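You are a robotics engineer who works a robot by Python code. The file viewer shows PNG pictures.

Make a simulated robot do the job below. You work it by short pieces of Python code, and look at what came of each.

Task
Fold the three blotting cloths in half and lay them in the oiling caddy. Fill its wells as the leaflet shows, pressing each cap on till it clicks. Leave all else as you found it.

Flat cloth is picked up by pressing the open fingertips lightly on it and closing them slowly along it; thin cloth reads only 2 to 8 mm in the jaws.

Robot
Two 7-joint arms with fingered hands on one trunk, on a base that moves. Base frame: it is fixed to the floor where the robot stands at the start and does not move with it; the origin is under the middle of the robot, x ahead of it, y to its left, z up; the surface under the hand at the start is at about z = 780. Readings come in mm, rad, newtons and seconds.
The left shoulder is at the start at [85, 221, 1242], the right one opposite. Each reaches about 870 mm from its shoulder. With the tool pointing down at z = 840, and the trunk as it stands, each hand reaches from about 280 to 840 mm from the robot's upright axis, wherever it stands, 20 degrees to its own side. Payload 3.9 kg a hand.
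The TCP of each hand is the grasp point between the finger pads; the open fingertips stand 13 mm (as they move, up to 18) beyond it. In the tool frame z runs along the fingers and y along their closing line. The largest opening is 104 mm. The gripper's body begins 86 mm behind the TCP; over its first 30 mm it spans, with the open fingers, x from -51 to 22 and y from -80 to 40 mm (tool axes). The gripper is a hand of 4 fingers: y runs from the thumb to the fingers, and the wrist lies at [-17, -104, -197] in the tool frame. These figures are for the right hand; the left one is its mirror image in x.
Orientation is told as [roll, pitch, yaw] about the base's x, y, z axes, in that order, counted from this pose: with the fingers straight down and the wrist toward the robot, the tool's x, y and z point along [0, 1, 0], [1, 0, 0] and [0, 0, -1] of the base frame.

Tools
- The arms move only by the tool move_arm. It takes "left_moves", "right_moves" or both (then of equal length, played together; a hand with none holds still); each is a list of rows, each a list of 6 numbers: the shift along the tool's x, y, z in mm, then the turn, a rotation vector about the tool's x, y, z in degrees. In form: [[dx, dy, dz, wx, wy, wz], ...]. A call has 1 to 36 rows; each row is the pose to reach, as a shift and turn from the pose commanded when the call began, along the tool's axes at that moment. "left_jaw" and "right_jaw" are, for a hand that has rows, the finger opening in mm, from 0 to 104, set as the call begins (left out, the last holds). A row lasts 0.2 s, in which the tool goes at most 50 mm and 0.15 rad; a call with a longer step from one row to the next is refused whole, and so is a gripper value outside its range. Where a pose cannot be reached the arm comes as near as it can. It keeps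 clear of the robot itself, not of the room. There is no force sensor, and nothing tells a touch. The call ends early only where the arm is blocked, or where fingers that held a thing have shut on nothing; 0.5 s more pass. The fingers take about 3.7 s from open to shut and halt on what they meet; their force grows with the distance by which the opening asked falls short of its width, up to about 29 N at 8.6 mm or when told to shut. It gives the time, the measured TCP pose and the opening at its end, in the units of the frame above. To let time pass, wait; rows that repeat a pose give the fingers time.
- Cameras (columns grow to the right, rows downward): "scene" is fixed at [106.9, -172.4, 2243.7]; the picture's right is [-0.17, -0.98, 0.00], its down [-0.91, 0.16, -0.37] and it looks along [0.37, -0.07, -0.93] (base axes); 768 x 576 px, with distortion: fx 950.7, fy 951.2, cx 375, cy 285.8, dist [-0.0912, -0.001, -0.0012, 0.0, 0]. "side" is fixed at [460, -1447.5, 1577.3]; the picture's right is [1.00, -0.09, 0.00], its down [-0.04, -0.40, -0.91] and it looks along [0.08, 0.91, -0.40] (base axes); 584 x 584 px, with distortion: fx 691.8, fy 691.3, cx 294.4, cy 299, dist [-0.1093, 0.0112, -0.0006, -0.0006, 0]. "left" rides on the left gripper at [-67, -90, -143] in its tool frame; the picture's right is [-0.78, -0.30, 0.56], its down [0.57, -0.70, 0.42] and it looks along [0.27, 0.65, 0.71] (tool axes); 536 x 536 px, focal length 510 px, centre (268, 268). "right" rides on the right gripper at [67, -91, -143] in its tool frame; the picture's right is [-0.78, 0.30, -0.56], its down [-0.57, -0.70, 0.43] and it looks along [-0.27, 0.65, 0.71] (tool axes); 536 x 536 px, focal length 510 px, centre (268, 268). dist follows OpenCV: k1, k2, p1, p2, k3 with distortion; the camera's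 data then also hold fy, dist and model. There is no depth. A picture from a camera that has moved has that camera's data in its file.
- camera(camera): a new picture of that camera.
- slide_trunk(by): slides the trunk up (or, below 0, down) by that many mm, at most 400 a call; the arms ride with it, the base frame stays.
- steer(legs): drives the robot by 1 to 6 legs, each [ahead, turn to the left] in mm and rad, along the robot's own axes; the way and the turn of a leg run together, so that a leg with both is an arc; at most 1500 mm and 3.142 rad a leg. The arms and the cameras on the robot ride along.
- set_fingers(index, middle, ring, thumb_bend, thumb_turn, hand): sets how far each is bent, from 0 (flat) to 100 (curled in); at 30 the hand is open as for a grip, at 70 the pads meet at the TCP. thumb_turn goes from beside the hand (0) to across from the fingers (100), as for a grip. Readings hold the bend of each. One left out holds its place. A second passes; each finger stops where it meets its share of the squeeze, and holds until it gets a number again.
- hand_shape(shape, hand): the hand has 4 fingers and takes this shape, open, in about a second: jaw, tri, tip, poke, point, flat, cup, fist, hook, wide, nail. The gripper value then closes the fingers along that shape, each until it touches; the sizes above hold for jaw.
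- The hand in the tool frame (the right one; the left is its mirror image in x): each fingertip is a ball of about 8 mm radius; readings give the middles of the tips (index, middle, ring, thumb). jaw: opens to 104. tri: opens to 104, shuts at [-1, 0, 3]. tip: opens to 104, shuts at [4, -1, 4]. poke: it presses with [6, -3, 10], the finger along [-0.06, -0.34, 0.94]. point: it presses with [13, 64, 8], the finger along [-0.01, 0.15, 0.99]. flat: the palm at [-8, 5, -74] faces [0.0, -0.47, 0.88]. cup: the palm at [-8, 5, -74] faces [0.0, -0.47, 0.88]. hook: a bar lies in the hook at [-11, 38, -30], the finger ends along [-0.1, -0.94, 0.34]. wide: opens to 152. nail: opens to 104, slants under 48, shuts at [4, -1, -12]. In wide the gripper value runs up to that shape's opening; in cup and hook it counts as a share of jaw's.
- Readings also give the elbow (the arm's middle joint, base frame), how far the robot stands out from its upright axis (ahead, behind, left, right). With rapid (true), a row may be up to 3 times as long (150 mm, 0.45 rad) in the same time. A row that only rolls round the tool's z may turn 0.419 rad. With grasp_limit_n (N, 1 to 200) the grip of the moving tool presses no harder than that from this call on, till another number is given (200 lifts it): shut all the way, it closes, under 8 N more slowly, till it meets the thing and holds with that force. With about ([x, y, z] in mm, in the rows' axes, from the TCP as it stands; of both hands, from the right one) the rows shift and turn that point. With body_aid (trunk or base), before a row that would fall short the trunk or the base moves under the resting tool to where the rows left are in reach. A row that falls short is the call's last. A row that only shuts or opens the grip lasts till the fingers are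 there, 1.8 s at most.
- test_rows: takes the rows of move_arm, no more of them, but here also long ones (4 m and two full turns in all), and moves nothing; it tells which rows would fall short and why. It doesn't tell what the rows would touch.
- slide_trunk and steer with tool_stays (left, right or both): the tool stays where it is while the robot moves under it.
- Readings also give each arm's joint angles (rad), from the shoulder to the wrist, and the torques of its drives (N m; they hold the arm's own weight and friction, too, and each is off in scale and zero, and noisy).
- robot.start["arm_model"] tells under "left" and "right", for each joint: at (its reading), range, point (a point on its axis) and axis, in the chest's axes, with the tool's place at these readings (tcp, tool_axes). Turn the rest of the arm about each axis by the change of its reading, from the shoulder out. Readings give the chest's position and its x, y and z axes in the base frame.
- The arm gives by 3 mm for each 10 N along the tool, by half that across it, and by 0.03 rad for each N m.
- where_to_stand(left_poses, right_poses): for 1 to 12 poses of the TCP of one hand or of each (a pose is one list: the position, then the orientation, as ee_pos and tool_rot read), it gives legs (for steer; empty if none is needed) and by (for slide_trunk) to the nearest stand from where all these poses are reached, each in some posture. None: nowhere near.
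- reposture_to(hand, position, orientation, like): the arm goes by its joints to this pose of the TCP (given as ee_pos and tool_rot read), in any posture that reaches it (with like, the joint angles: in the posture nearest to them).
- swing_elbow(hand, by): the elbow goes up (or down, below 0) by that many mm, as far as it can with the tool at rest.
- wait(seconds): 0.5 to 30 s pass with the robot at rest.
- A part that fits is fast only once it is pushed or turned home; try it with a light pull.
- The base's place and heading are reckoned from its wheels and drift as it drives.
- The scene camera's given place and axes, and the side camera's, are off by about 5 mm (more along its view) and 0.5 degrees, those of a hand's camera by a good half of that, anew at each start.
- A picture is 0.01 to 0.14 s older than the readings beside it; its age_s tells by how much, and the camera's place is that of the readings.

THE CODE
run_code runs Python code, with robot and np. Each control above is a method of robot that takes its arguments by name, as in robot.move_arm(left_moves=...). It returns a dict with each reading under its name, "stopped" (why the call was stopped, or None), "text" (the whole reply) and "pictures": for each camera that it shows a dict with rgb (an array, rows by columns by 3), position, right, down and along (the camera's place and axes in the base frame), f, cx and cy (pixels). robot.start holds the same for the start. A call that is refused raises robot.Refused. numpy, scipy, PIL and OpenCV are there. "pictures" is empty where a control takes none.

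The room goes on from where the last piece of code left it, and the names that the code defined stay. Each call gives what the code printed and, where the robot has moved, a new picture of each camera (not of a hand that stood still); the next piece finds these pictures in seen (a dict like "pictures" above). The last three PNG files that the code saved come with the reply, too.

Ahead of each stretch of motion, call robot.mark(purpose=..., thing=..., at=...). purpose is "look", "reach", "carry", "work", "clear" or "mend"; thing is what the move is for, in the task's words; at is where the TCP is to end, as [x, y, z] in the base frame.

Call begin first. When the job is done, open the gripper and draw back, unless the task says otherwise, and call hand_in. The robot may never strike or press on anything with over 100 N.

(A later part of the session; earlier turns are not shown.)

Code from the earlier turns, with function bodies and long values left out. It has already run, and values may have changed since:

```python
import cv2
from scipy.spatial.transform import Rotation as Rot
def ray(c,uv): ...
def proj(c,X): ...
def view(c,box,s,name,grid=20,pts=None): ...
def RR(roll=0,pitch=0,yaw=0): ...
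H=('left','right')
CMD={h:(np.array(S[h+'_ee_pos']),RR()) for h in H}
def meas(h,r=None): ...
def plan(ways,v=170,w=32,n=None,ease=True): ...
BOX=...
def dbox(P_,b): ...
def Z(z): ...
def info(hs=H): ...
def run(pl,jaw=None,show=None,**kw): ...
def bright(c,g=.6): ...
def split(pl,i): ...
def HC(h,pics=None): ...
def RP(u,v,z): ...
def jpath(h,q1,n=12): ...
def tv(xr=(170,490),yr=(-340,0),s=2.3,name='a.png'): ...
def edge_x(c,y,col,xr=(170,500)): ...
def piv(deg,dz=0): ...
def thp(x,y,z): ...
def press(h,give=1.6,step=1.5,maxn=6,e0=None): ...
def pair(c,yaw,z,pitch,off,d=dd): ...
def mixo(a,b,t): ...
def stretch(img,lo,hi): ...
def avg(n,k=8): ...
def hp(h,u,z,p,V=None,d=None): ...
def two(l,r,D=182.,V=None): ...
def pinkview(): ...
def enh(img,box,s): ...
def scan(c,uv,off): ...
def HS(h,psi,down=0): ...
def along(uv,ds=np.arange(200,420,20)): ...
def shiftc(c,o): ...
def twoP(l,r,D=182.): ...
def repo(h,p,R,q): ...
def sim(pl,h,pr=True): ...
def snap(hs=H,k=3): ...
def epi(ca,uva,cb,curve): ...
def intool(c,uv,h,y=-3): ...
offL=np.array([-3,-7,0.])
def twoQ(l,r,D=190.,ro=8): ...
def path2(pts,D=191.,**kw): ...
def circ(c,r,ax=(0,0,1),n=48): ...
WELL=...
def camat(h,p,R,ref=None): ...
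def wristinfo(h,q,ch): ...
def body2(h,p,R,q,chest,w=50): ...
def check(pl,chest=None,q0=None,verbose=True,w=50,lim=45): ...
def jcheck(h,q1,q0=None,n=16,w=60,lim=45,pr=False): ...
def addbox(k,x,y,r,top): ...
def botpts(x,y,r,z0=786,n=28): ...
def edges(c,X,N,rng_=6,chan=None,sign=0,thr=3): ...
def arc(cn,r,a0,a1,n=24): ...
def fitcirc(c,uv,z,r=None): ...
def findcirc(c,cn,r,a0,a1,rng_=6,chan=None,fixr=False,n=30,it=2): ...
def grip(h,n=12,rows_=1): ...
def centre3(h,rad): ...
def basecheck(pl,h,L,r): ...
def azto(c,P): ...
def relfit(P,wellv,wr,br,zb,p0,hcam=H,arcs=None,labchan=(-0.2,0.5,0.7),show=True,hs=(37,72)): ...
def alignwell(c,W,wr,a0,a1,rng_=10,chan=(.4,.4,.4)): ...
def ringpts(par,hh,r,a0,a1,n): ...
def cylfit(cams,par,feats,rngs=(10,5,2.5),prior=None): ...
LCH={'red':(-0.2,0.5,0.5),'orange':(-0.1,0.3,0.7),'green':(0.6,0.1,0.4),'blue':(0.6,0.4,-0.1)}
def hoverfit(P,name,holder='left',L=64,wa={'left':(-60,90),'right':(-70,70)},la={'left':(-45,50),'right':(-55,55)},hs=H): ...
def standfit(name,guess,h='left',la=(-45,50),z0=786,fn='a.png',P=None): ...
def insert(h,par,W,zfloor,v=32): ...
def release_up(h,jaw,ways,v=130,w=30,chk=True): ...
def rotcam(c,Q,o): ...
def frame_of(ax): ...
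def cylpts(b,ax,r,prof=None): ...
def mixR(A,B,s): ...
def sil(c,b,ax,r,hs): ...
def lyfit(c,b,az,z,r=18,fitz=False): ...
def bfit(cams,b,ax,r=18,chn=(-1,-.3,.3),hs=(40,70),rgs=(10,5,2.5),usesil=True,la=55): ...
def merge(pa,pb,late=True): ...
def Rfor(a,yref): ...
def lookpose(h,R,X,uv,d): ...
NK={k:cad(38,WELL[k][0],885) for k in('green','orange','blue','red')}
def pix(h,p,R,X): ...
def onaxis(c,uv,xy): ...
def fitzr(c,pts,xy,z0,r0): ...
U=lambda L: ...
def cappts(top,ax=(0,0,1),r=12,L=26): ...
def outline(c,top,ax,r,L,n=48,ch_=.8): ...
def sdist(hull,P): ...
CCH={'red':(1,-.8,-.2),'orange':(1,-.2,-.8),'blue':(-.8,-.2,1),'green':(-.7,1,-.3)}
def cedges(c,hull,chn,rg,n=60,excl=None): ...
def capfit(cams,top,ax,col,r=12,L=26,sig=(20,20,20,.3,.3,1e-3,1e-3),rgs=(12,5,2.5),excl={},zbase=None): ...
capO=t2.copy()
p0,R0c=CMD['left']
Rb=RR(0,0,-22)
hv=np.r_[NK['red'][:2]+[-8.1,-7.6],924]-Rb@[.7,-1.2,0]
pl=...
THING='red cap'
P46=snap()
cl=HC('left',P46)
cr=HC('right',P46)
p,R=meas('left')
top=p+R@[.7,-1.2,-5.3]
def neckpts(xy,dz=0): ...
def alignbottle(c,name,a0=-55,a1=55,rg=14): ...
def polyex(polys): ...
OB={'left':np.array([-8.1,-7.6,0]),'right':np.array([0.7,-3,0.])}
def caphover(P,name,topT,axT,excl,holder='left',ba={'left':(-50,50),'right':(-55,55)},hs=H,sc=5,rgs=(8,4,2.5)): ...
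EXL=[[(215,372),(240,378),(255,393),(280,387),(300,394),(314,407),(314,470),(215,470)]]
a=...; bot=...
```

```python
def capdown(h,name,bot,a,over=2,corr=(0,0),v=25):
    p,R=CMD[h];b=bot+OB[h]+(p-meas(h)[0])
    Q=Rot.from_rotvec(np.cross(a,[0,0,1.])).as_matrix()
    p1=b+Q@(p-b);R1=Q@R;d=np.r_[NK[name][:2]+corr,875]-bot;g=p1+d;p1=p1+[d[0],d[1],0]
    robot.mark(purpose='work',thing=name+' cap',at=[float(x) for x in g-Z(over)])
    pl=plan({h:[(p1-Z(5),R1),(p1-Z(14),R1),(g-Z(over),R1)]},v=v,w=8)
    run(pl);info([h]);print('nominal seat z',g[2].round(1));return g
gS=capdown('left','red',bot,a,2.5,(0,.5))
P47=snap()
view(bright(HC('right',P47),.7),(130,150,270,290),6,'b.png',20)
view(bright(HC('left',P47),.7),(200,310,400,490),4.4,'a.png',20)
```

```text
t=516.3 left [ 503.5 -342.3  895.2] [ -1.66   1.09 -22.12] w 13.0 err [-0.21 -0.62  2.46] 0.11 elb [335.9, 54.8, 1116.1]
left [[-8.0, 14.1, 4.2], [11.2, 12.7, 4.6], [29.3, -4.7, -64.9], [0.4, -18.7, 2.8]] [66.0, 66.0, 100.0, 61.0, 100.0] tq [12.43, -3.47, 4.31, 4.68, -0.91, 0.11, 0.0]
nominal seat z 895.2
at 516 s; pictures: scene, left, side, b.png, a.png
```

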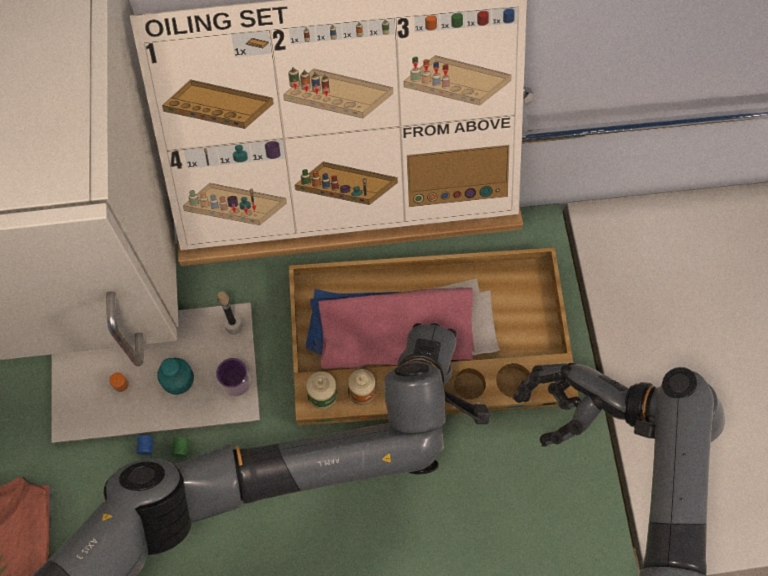

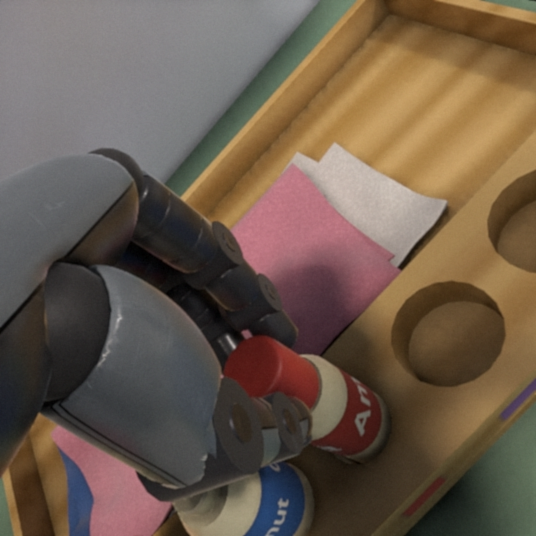

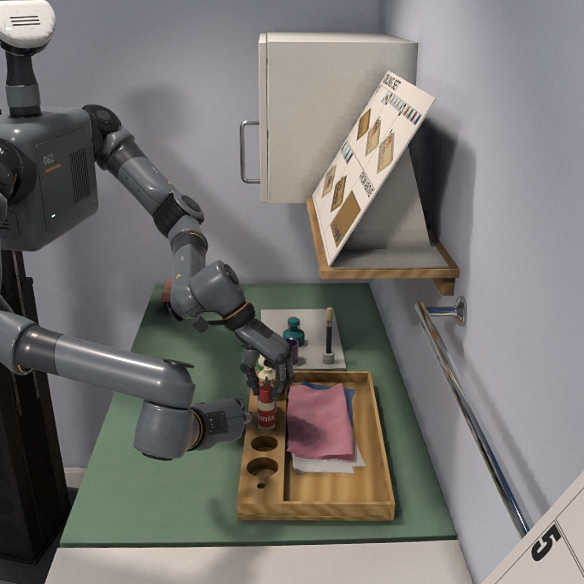

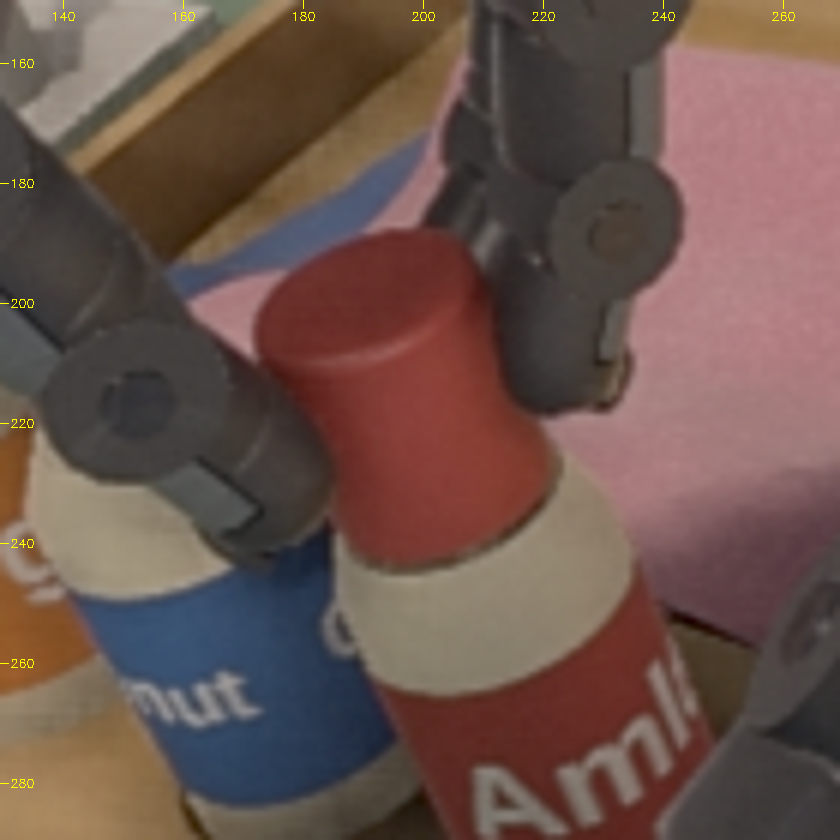

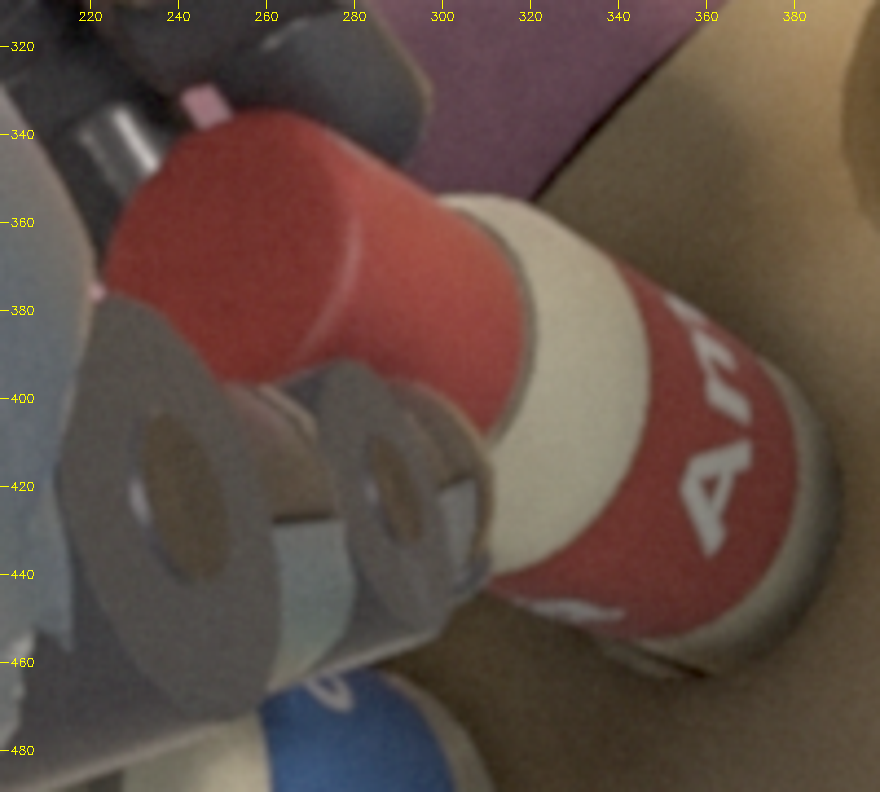

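```python
def capz(P,name,cam='right',excl=None):
    """height of the cap's lower rim, with the camera aligned on the label ring"""
    c,d,e,_=alignbottle(shiftc(HC(cam,P),OB[cam]),name,-50,50,6)
    X=np.r_[NK[name][:2],875];a=azto(c,X)
    E=edges(c,arc(X,12,a-40,a+40,20),arc(X,13,a-40,a+40,20),7,tuple(-np.array(CCH[name])))
    zs=[]
    for u,v,_,_ in E:
        o,w=ray(c,(u,v));A=w[:2]@w[:2];B=2*w[:2]@(o[:2]-X[:2]);Cc=(o[:2]-X[:2])@(o[:2]-X[:2])-144;D=B*B-4*A*Cc
        if D>0: zs.append((o+w*(-B-np.sqrt(D))/2/A)[2])
    return round(float(np.median(zs)),2),d.round(2)
print(capz(P47,'red'),capz(P47,'red','left'))
p,R=CMD['left']
r=run({'left':[(p-Z(d),R) for d in(1.5,3,4.5)]},show=[]);print(meas('left')[0],CMD['left'][0]);info(['left'])
P48=snap();print(capz(P48,'red'),capz(P48,'red','left'))
view(bright(HC('right',P48),.7),(130,150,270,290),6,'b.png',20)
view(bright(HC('left',P48),.7),(200,310,400,490),4.4,'a.png',20)
```

```text
(874.61, array([0.51, 0.19, 0.  ])) (874.81, array([0.09, 0.31, 0.  ]))
[ 503.3 -342.5  893.4] [ 503.71 -341.68  888.24]
left [[-8.0, 14.1, 4.2], [11.3, 12.3, 4.5], [29.3, -4.7, -64.9], [0.4, -18.7, 2.8]] [66.0, 67.0, 100.0, 61.0, 100.0] tq [10.49, -2.86, 2.86, 3.35, -0.12, -0.12, -0.13]
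(873.77, array([ 0.15, -0.18,  0.  ])) (873.43, array([-0.29,  0.21,  0.  ]))
at 517 s; pictures: scene, side, b.png, a.png
```

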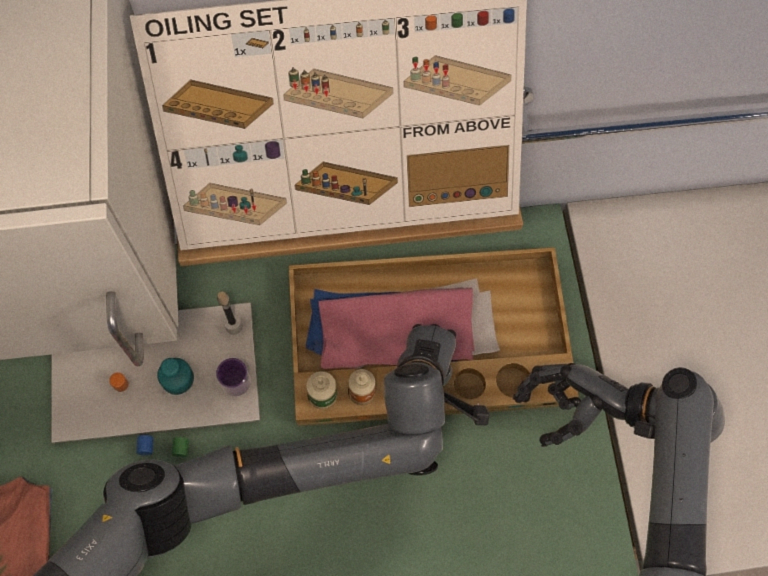

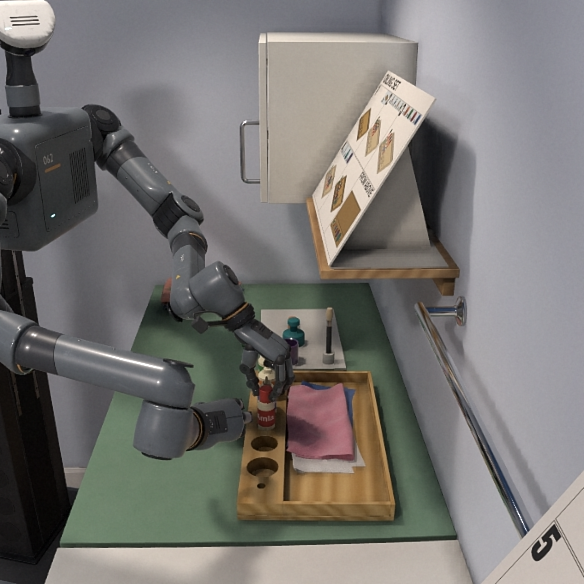

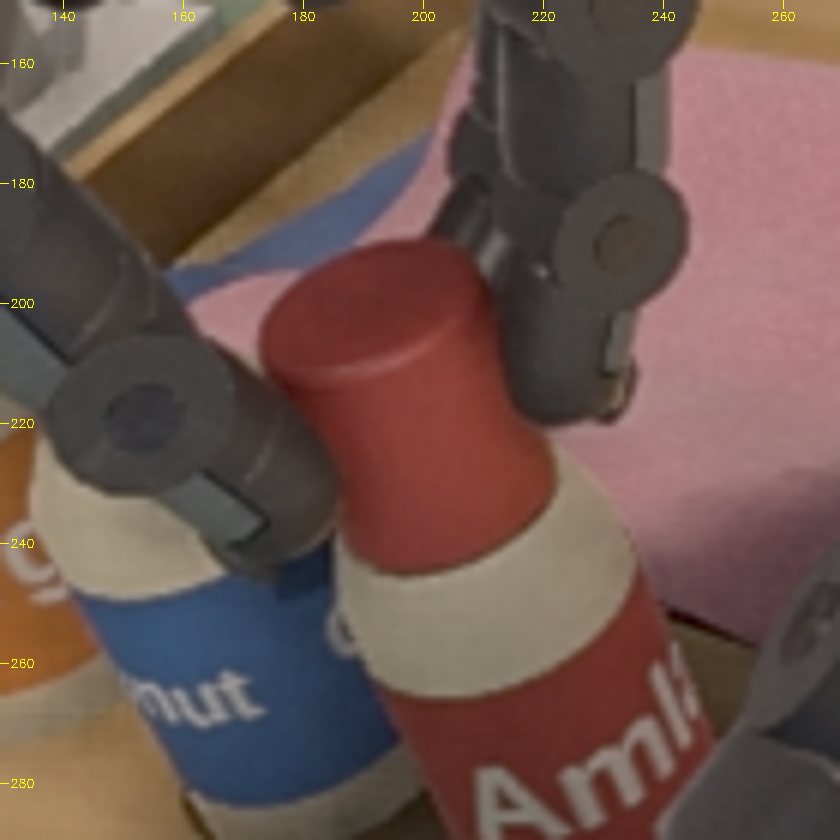

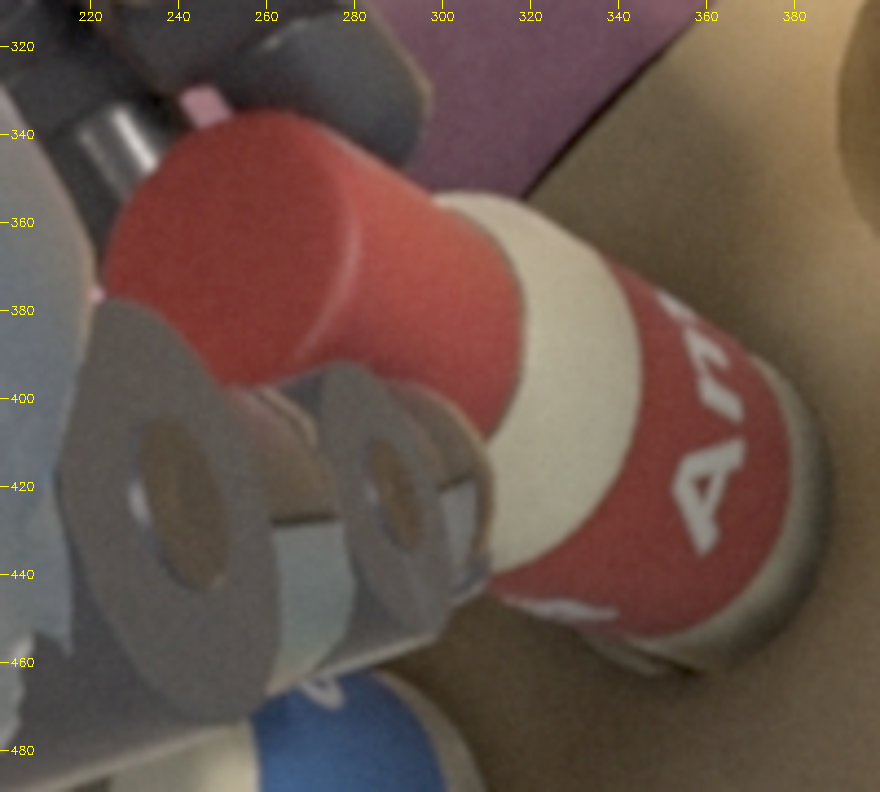

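```python
p,R=CMD['left'];zs=meas('left')[0][2]
r=run({'left':[(np.r_[p[:2],z],R) for z in(zs-1,zs+2.5,zs+5.5)]},show=[]);print(meas('left')[0],CMD['left'][0]);info(['left'])
P49=snap();print(capz(P49,'red'),capz(P49,'red','left'))
view(bright(HC('right',P49),.7),(130,150,290,330),5,'b.png',20)
view(bright(HC('left',P49),.7),(200,310,400,490),4.4,'a.png',20)
```

```text
[ 503.5 -341.5  898.3] [ 503.71 -341.68  898.9 ]
left [[-8.0, 14.1, 4.2], [11.3, 12.3, 4.5], [29.3, -4.7, -64.9], [0.4, -18.7, 2.8]] [66.0, 67.0, 100.0, 61.0, 100.0] tq [15.91, -3.09, 5.2, 6.1, -1.29, 0.26, -0.04]
(873.82, array([2.74, 4.28, 0.  ])) (874.29, array([1.89, 1.84, 0.  ]))
at 518 s; pictures: scene, left, side, b.png, a.png
```

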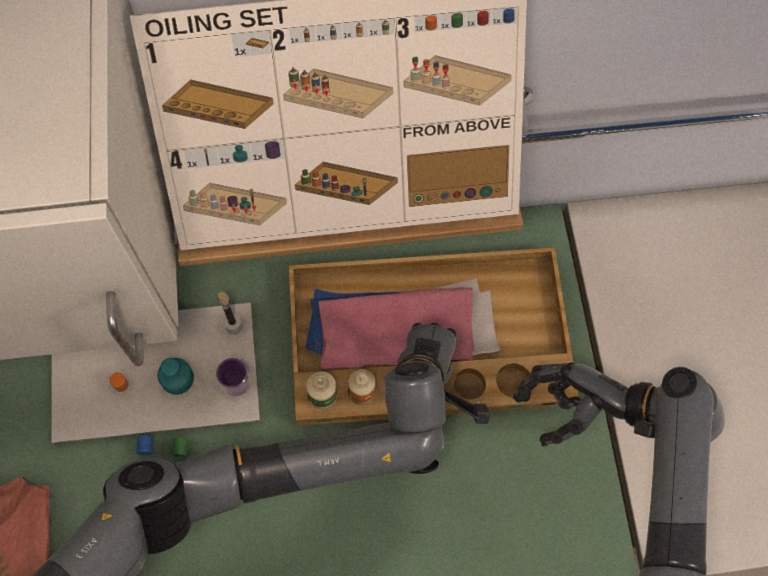

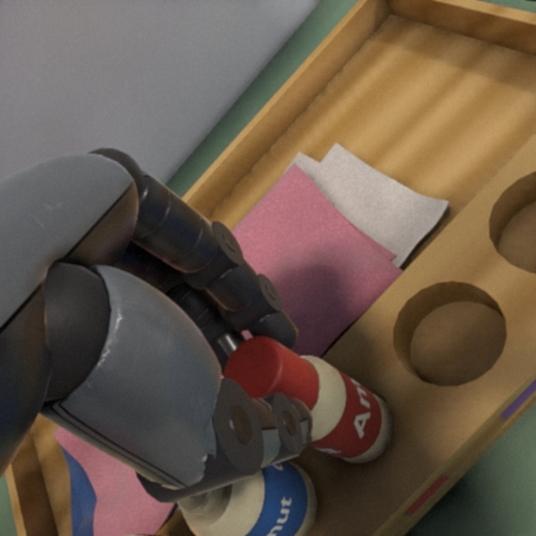

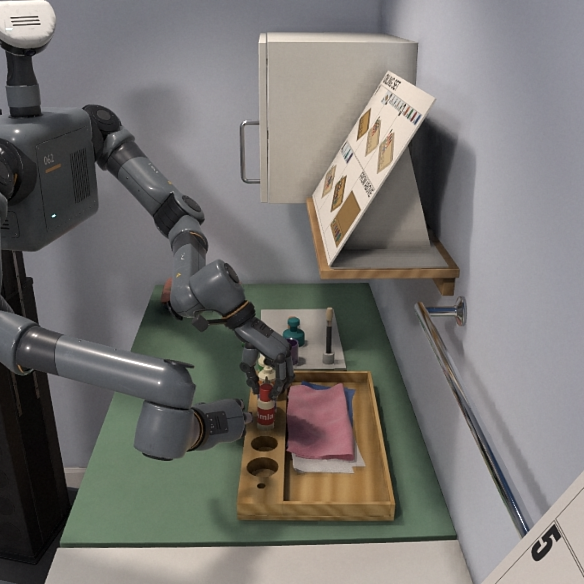

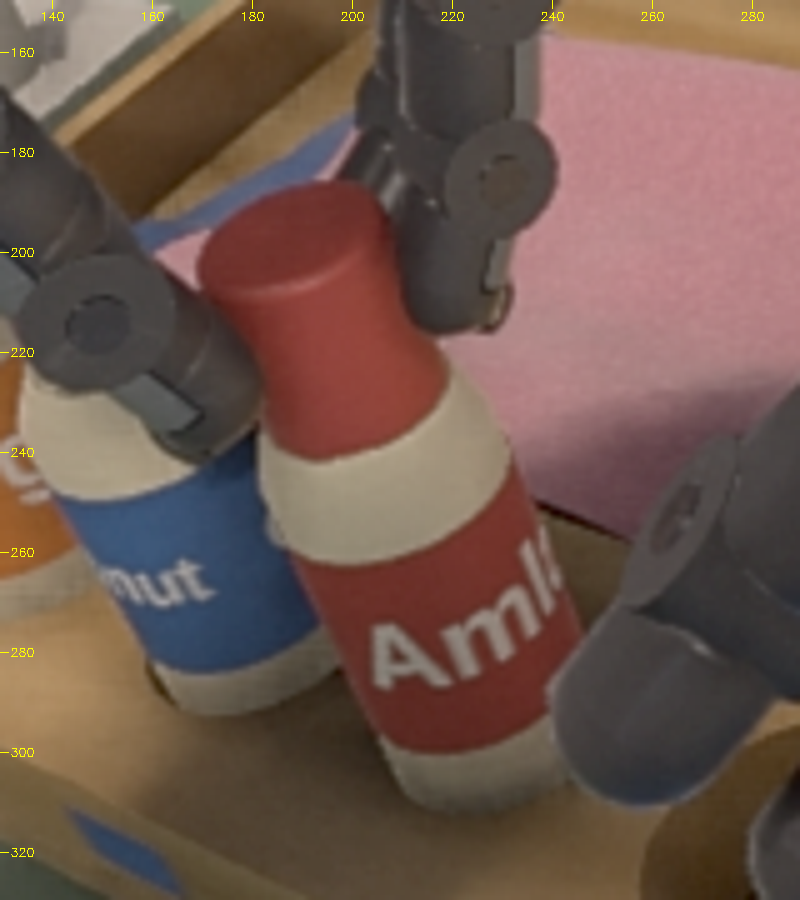

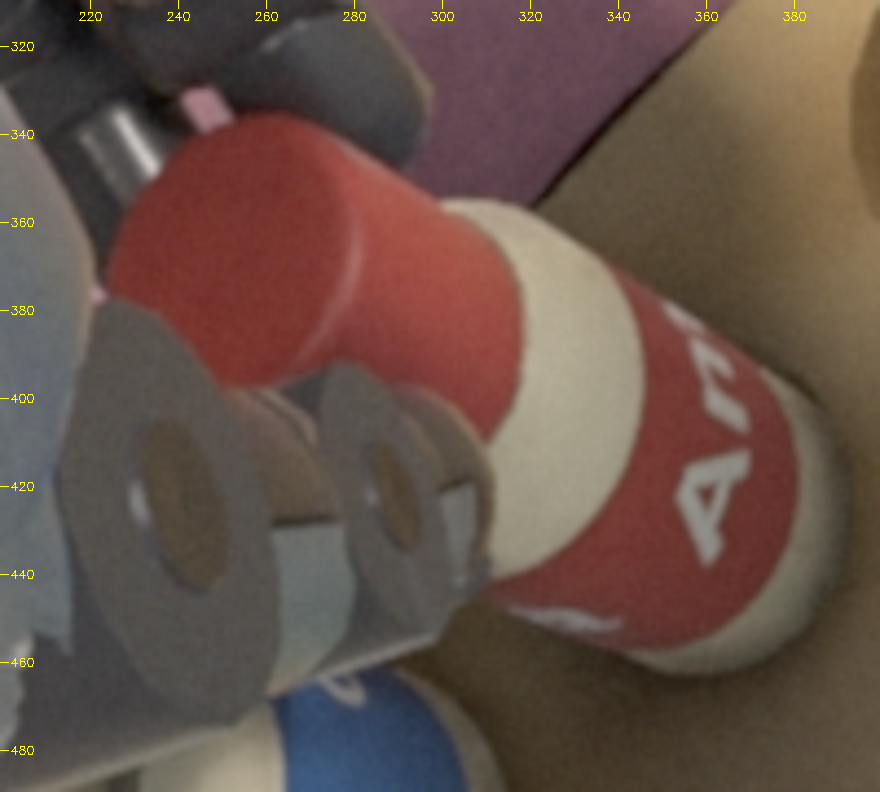

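```python
BOX.pop('wn_red');addbox('wn_red',*NK['red'][:2],11,901)
p,R=CMD['left'];pd=np.r_[p[:2],893.5]
robot.mark(purpose='work',thing='red cap',at=[float(x) for x in pd])
r=run({'left':[(pd+Z(2),R),(pd,R)]},show=[]);print(meas('left')[0])
def relplan(h,ways,v=150,w=30,ups=(1,1.5,3,8)):
    p0,R0_=CMD[h];a={h:[(p0+Z(dz),R0_) for dz in ups]}
    CMD[h]=a[h][-1];b=plan({h:ways},v=v,w=w,ease=False);CMD[h]=(p0,R0_)
    return {h:a[h]+b[h]}
preO=np.r_[capO[:2],858]
for yw in(35,50):
    Rc=RR(0,0,yw)
    pl=relplan('left',[(pd+[0,4,32],R),(np.array([500,-150,940.]),mixR(R,Rc,.35)),(np.array([555,70,910.]),mixR(R,Rc,.85)),(preO,Rc)],v=170,w=32)
    check(pl,w=44)
q=sim(pl,'left')
```

```text
[ 503.1 -342.1  894.6]
left N 21 ikerr 0.3 jm 0.28 q [0.22, 0.82, -0.71, 1.82, 0.11, -1.5, 1.7] elb [ 269.  354. 1085.] ezmax 1119 {'cabinet': (35, 17, 16), 'handle': (41, 16, 16), 'teal': (39, 19, 11), 'w_red': (7, 0, 9), 'w_or': (44, 7, 10), 'wn_or': (30, 8, 9), 'ocap': (34, 20, 10), 'wn_gr': (30, 9, 10), 'w_bl': (31, 0, 11), 'wn_bl': (28, 0, 15), 'wn_red': (7, 0, 9)}
arm-arm (102, 0)
left N 21 ikerr 0.3 jm 0.17 q [0.26, 0.7, -0.67, 1.73, 0.09, -1.68, 1.85] elb [ 275.  324. 1067.] ezmax 1119 {'cabinet': (27, 17, 16), 'handle': (41, 16, 16), 'teal': (32, 19, 11), 'w_red': (7, 0, 9), 'w_or': (44, 7, 10), 'wn_or': (30, 7, 10), 'ocap': (34, 20, 9), 'wn_gr': (30, 9, 10), 'w_bl': (31, 0, 11), 'wn_bl': (28, 0, 15), 'wn_red': (7, 0, 9)}
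arm-arm (102, 0)
[ 504. -342.  894.] [ -2.   1. -22.] [0.93, -0.03, -1.2, 1.11, 0.26, -1.22, 1.31] [ 336.   55. 1115.] 0.3
[ 504. -342.  895.] [ -2.   1. -22.] [0.93, -0.03, -1.2, 1.11, 0.26, -1.22, 1.31] [ 336.   55. 1115.] 0.0
[ 504. -342.  896.] [ -2.   1. -22.] [0.93, -0.03, -1.2, 1.12, 0.26, -1.22, 1.31] [ 336.   55. 1116.] 0.0
[ 504. -342.  902.] [ -2.   1. -22.] [0.94, -0.02, -1.19, 1.13, 0.26, -1.24, 1.3] [ 338.   56. 1117.] 0.0
[ 504. -335.  927.] [ -2.   1. -21.] [0.94, 0.01, -1.16, 1.22, 0.27, -1.31, 1.3] [ 344.   63. 1119.] 0.0
[ 503. -317.  932.] [ -2.   1. -17.] [0.91, 0.04, -1.14, 1.3, 0.23, -1.39, 1.36] [ 345.   75. 1112.] 0.0
[ 503. -287.  935.] [ -1.   1. -12.] [0.85, 0.11, -1.13, 1.42, 0.2, -1.48, 1.4] [ 347.   98. 1102.] 0.1
[ 502. -250.  938.] [-1.  1. -8.] [0.78, 0.19, -1.11, 1.55, 0.16, -1.57, 1.45] [ 346.  126. 1090.] 0.1
[ 501. -210.  939.] [-1.  1. -4.] [0.71, 0.27, -1.09, 1.68, 0.13, -1.64, 1.48] [ 342.  156. 1080.] 0.1
[ 500. -172.  940.] [-1.  1.  0.] [0.65, 0.34, -1.07, 1.79, 0.1, -1.7, 1.51] [ 336.  184. 1072.] 0.1
[ 500. -139.  940.] [-1.  1.  5.] [0.59, 0.4, -1.05, 1.86, 0.07, -1.75, 1.55] [ 329.  206. 1067.] 0.1
[ 503. -107.  939.] [-1.  1. 10.] [0.54, 0.44, -1.02, 1.92, 0.05, -1.79, 1.59] [ 321.  226. 1063.] 0.1
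[509. -74. 936.] [-1.  1. 15.] [0.49, 0.49, -0.98, 1.96, 0.04, -1.82, 1.63] [ 313.  245. 1061.] 0.1
[516. -42. 932.] [-1.  1. 20.] [0.44, 0.54, -0.94, 1.98, 0.04, -1.83, 1.66] [ 305.  263. 1060.] 0.1
[526. -11. 928.] [-0.  1. 25.] [0.39, 0.58, -0.89, 2.0, 0.03, -1.84, 1.69] [ 297.  279. 1060.] 0.1
[536.  20. 922.] [-0.  1. 30.] [0.35, 0.62, -0.84, 1.99, 0.04, -1.84, 1.72] [ 290.  293. 1061.] 0.1
[547.  49. 915.] [-0.  0. 35.] [0.32, 0.64, -0.79, 1.98, 0.05, -1.84, 1.75] [ 284.  304. 1062.] 0.1
[557.  76. 908.] [-0.  0. 40.] [0.29, 0.67, -0.75, 1.95, 0.06, -1.83, 1.78] [ 279.  312. 1063.] 0.1
[570. 101. 896.] [-0.  0. 43.] [0.27, 0.69, -0.71, 1.9, 0.07, -1.79, 1.8] [ 275.  320. 1065.] 0.1
[585. 124. 878.] [-0.  0. 47.] [0.26, 0.7, -0.69, 1.83, 0.08, -1.74, 1.82] [ 273.  324. 1066.] 0.1
[601. 147. 858.] [ 0.  0. 50.] [0.26, 0.7, -0.67, 1.73, 0.08, -1.68, 1.85] [ 274.  323. 1067.] 0.1
at 519 s; pictures: scene, left, side
```

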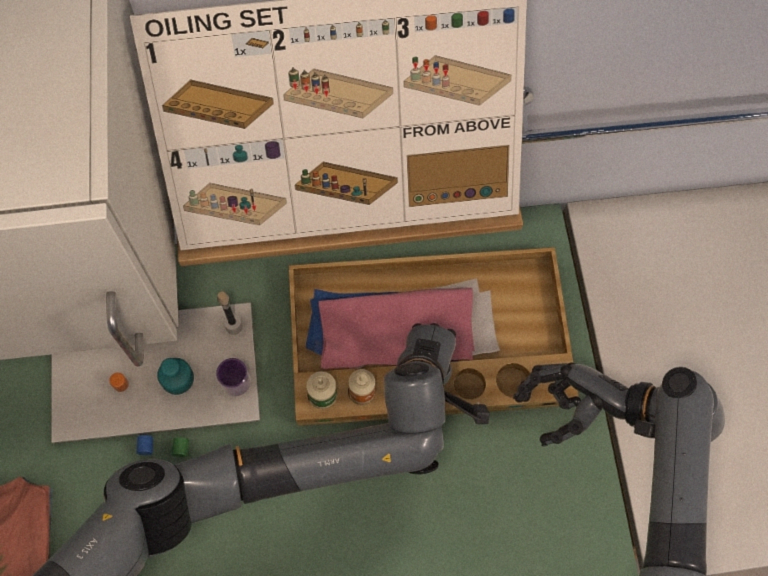

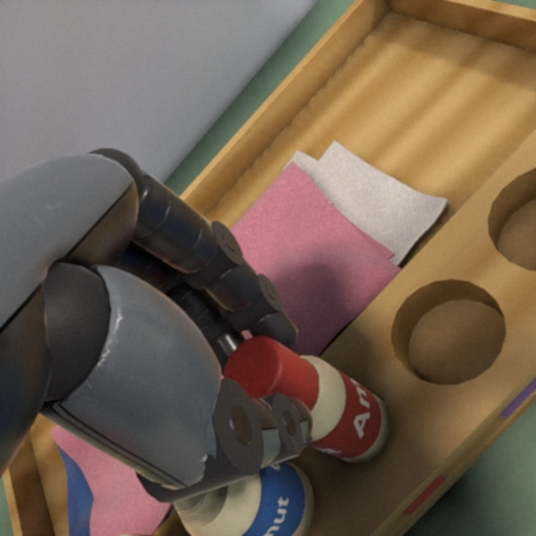

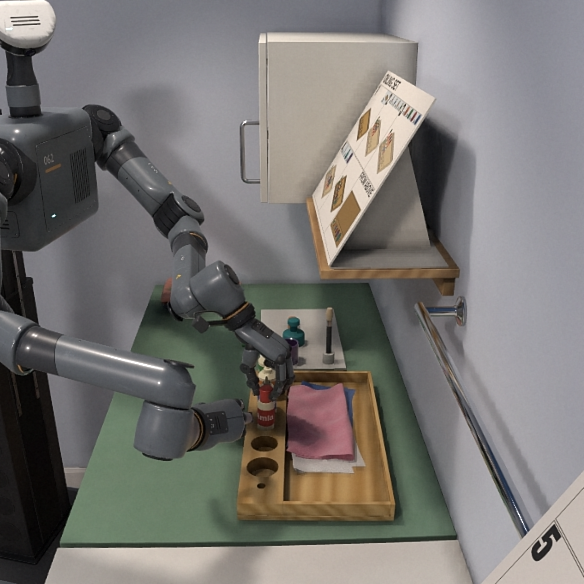

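```python
Rc=RR(0,0,42)
pl=relplan('left',[(pd+[0,4,32],R),(np.array([490,-150,937.]),mixR(R,Rc,.35)),(np.array([515,65,895.]),mixR(R,Rc,.82)),(preO+[-25,-5,8],mixR(R,Rc,.97)),(preO,Rc)],v=170,w=32)
check(pl,w=44)
p1,p2=split(pl,5)
robot.mark(purpose='clear',thing='red cap',at=[float(x) for x in pd+[0,4,32]])
robot.mark(purpose='reach',thing='orange cap',at=[float(x) for x in np.r_[capO[:2],806.5]])
r=run(pl,jaw=44)
P50=snap();c=HC('left',P50)
t,a,r_,L_,res,Es=capfit({'l':c},capO,(0,0,1),'orange',sig=(20,20,20,.0005,.0005,3,5),zbase=786);print(t,r_,L_,res)
view(bright(c,.7),(250,300,450,480),5,'a.png',20,np.vstack([Es['l'][:,:2],proj(c,cappts(t,a,r_,L_))]))
view(bright(HC('right',P50),.7),(30,140,290,330),4,'b.png',20)
```

```text
left N 21 ikerr 0.3 jm 0.23 q [0.25, 0.77, -0.71, 1.78, 0.11, -1.59, 1.78] elb [ 273.  342. 1079.] ezmax 1119 {'teal': (39, 17, 9), 'w_red': (7, 0, 9), 'w_or': (42, 7, 10), 'wn_or': (26, 7, 10), 'ocap': (34, 20, 10), 'w_gr': (44, 8, 10), 'wn_gr': (27, 9, 9), 'w_bl': (31, 0, 11), 'wn_bl': (26, 6, 10), 'wn_red': (7, 0, 9)}
arm-arm (102, 0)
t=523.4 left [600.7 146.9 858. ] [ 0.11  0.11 42.  ] w 43.4 err [ 0.1   0.24 -0.  ] 0.16 elb [276.1, 343.2, 1080.9]
[600.48 143.5  811.37] 12.024082766244705 25.36806636094509 {'l': 0.23}
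at 523 s; pictures: scene, left, side, a.png, b.png
```

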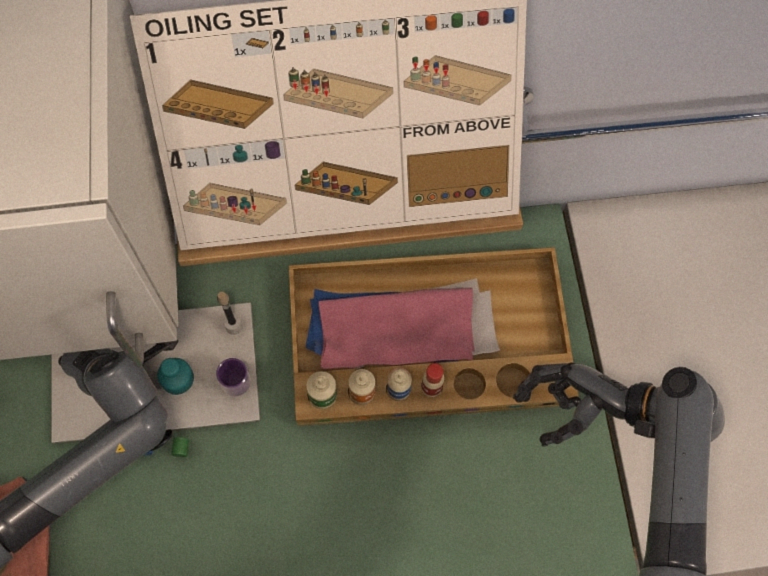

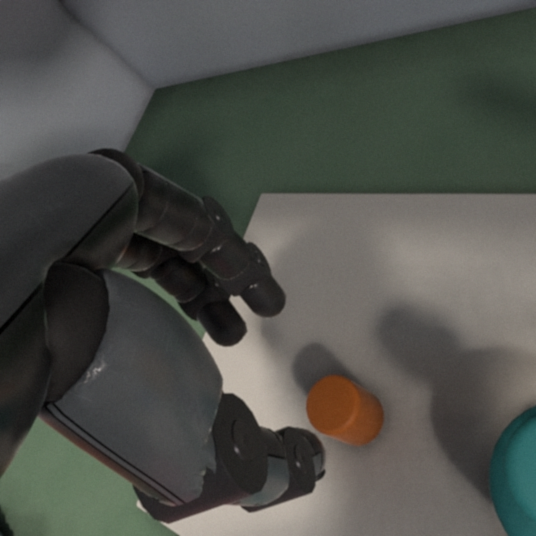

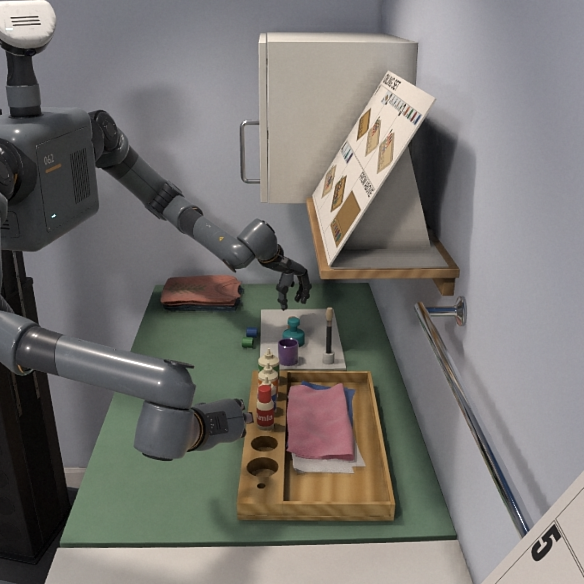

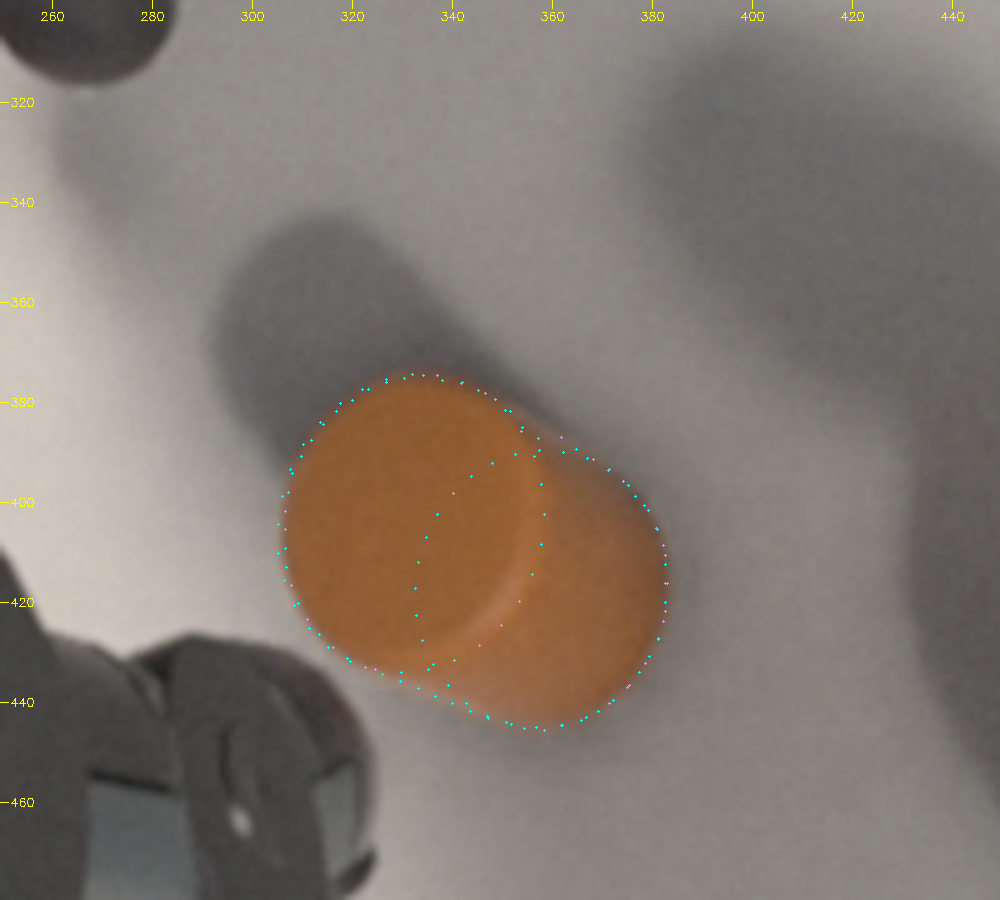

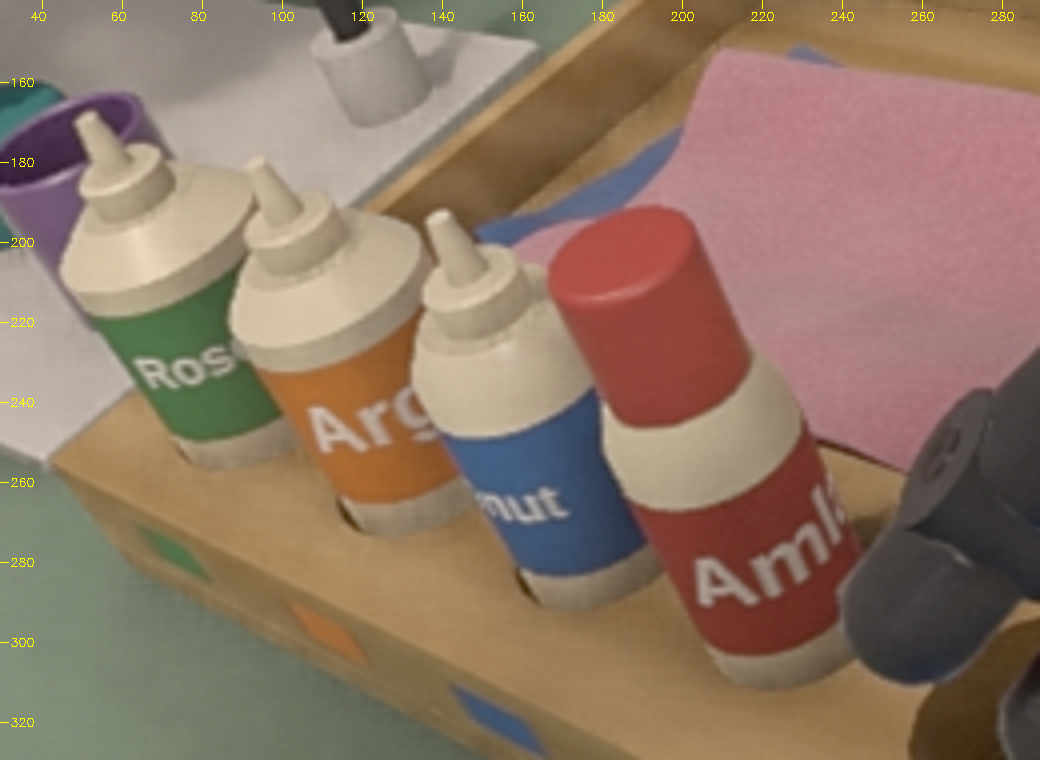

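```python
pm,Rm=meas('left');g=np.r_[t[:2],806.5]-Rc@[.8,-.8,0]+(CMD['left'][0]-pm)
robot.mark(purpose='reach',thing='orange cap',at=[float(x) for x in g])
pl=plan({'left':[(g+Z(25),Rc),(g,Rc)]},v=70,w=20);check(pl,w=44)
run(pl)
r=grip('left',20);print(centre3('left',12))
```

```text
left N 6 ikerr 0.1 jm 0.43 q [0.26, 0.72, -0.78, 1.64, 0.07, -1.48, 1.84] elb [ 273.  329. 1069.] ezmax 1079 {'table': (14, 5, 9), 'teal': (31, 3, 12), 'tealb': (24, 5, 12), 'ocap': (3, 3, 10)}
arm-arm (329, 0)
t=524.9 left [601.8 143.4 806.9] [ 0.23  0.11 42.  ] w 43.4 err [0.28 0.19 0.4 ] 0.26 elb [271.9, 327.9, 1068.2]
t=526.8 left [601.8 143.3 806.8] [ 0.11  0.11 42.  ] w 14.3 err [0.28 0.09 0.3 ] 0.16 elb [271.9, 327.9, 1068.2]
left [[-8.0, 13.3, 4.5], [11.0, 13.5, 4.3], [29.7, -6.7, -59.7], [0.0, -18.4, 2.0]] [66.0, 66.0, 98.0, 61.0, 100.0] tq [11.34, 4.33, 6.08, 5.79, -1.4, -0.07, 0.02]
[ 1.7 -1.1 17.4]
at 527 s; pictures: scene, left, side
```

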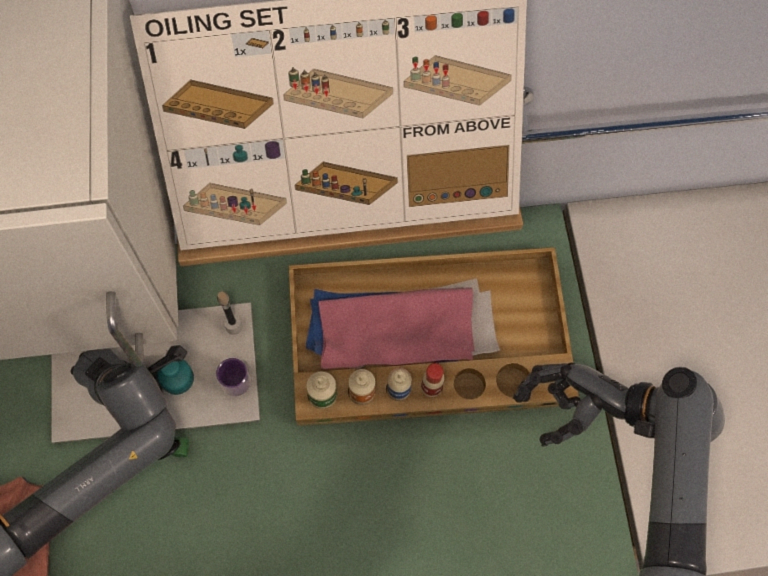

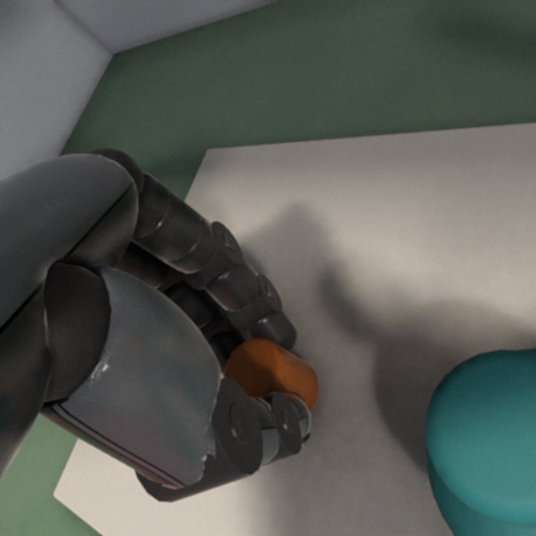

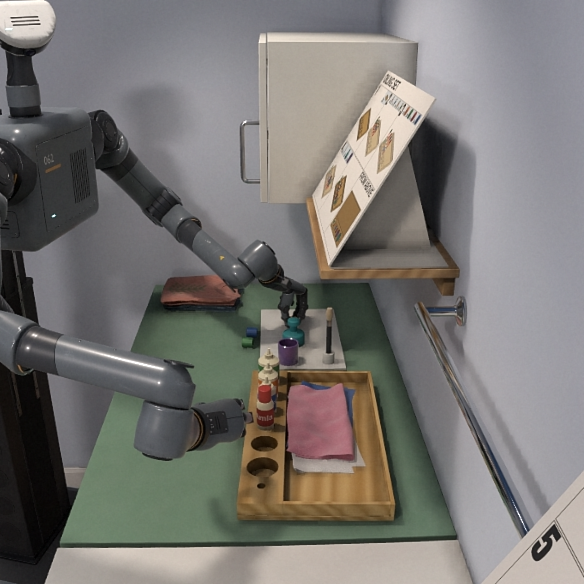

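```python
BOX.pop('ocap',None)
p0,R0c=CMD['left'];Rb=RR(-1,1,-20)
hv=np.r_[NK['orange'][:2]+[-5.5,-9],924]-Rb@[.9,-1.8,0]
pl=plan({'left':[(p0+[-4,0,32],R0c),(np.array([530,85,885.]),mixR(R0c,Rb,.2)),(np.array([495,-90,936.]),mixR(R0c,Rb,.7)),(hv+[-5,12,10],Rb),(hv,Rb)]},v=170,w=32)
o=check(pl,w=24)
def capclr(pl,h,off=(0,0,20),skip=()): return sorted((round(float(min(dbox(np.array([p+R@np.array(off)-offL]),BOX[k])[0] for p,R in pl[h]))),k) for k in BOX if k not in skip)[:5]
print(capclr(pl,'left'))
THING='orange cap'
robot.mark(purpose='carry',thing=THING,at=[float(x) for x in np.r_[hv[:2],895]])
r=run(pl);info(['left'])
P51=snap()
view(bright(HC('right',P51),.7),(20,100,200,290),5,'b.png',20)
view(bright(HC('left',P51),.7),(200,310,440,490),4.4,'a.png',20)
```

```text
left N 16 ikerr 0.3 jm 0.31 q [0.76, 0.3, -1.12, 1.62, 0.22, -1.4, 1.27] elb [ 355.  161. 1091.] ezmax 1091 {'table': (26, 0, 9), 'teal': (34, 4, 9), 'tealb': (36, 0, 12), 'w_or': (31, 15, 10), 'wn_or': (19, 15, 10), 'w_gr': (42, 12, 10), 'wn_gr': (25, 12, 10), 'w_bl': (44, 15, 9), 'wn_bl': (33, 15, 9)}
arm-arm (199, 15)
[(7, 'wn_or'), (19, 'table'), (24, 'w_or'), (24, 'wn_gr'), (35, 'w_gr')]
t=530.5 left [ 515.4 -233.1  923.9] [ -0.92   1.2  -20.23] w 13.9 err [ 0.42 -0.3  -0.08] 0.32 elb [356.0, 160.9, 1093.1]
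left [[-8.0, 13.3, 4.5], [11.0, 13.5, 4.3], [29.8, -3.9, -65.7], [0.0, -18.4, 2.0]] [66.0, 66.0, 100.0, 61.0, 100.0] tq [13.73, -1.91, 6.66, 6.18, -1.38, 0.36, 0.04]
at 531 s; pictures: scene, left, side, b.png, a.png
```

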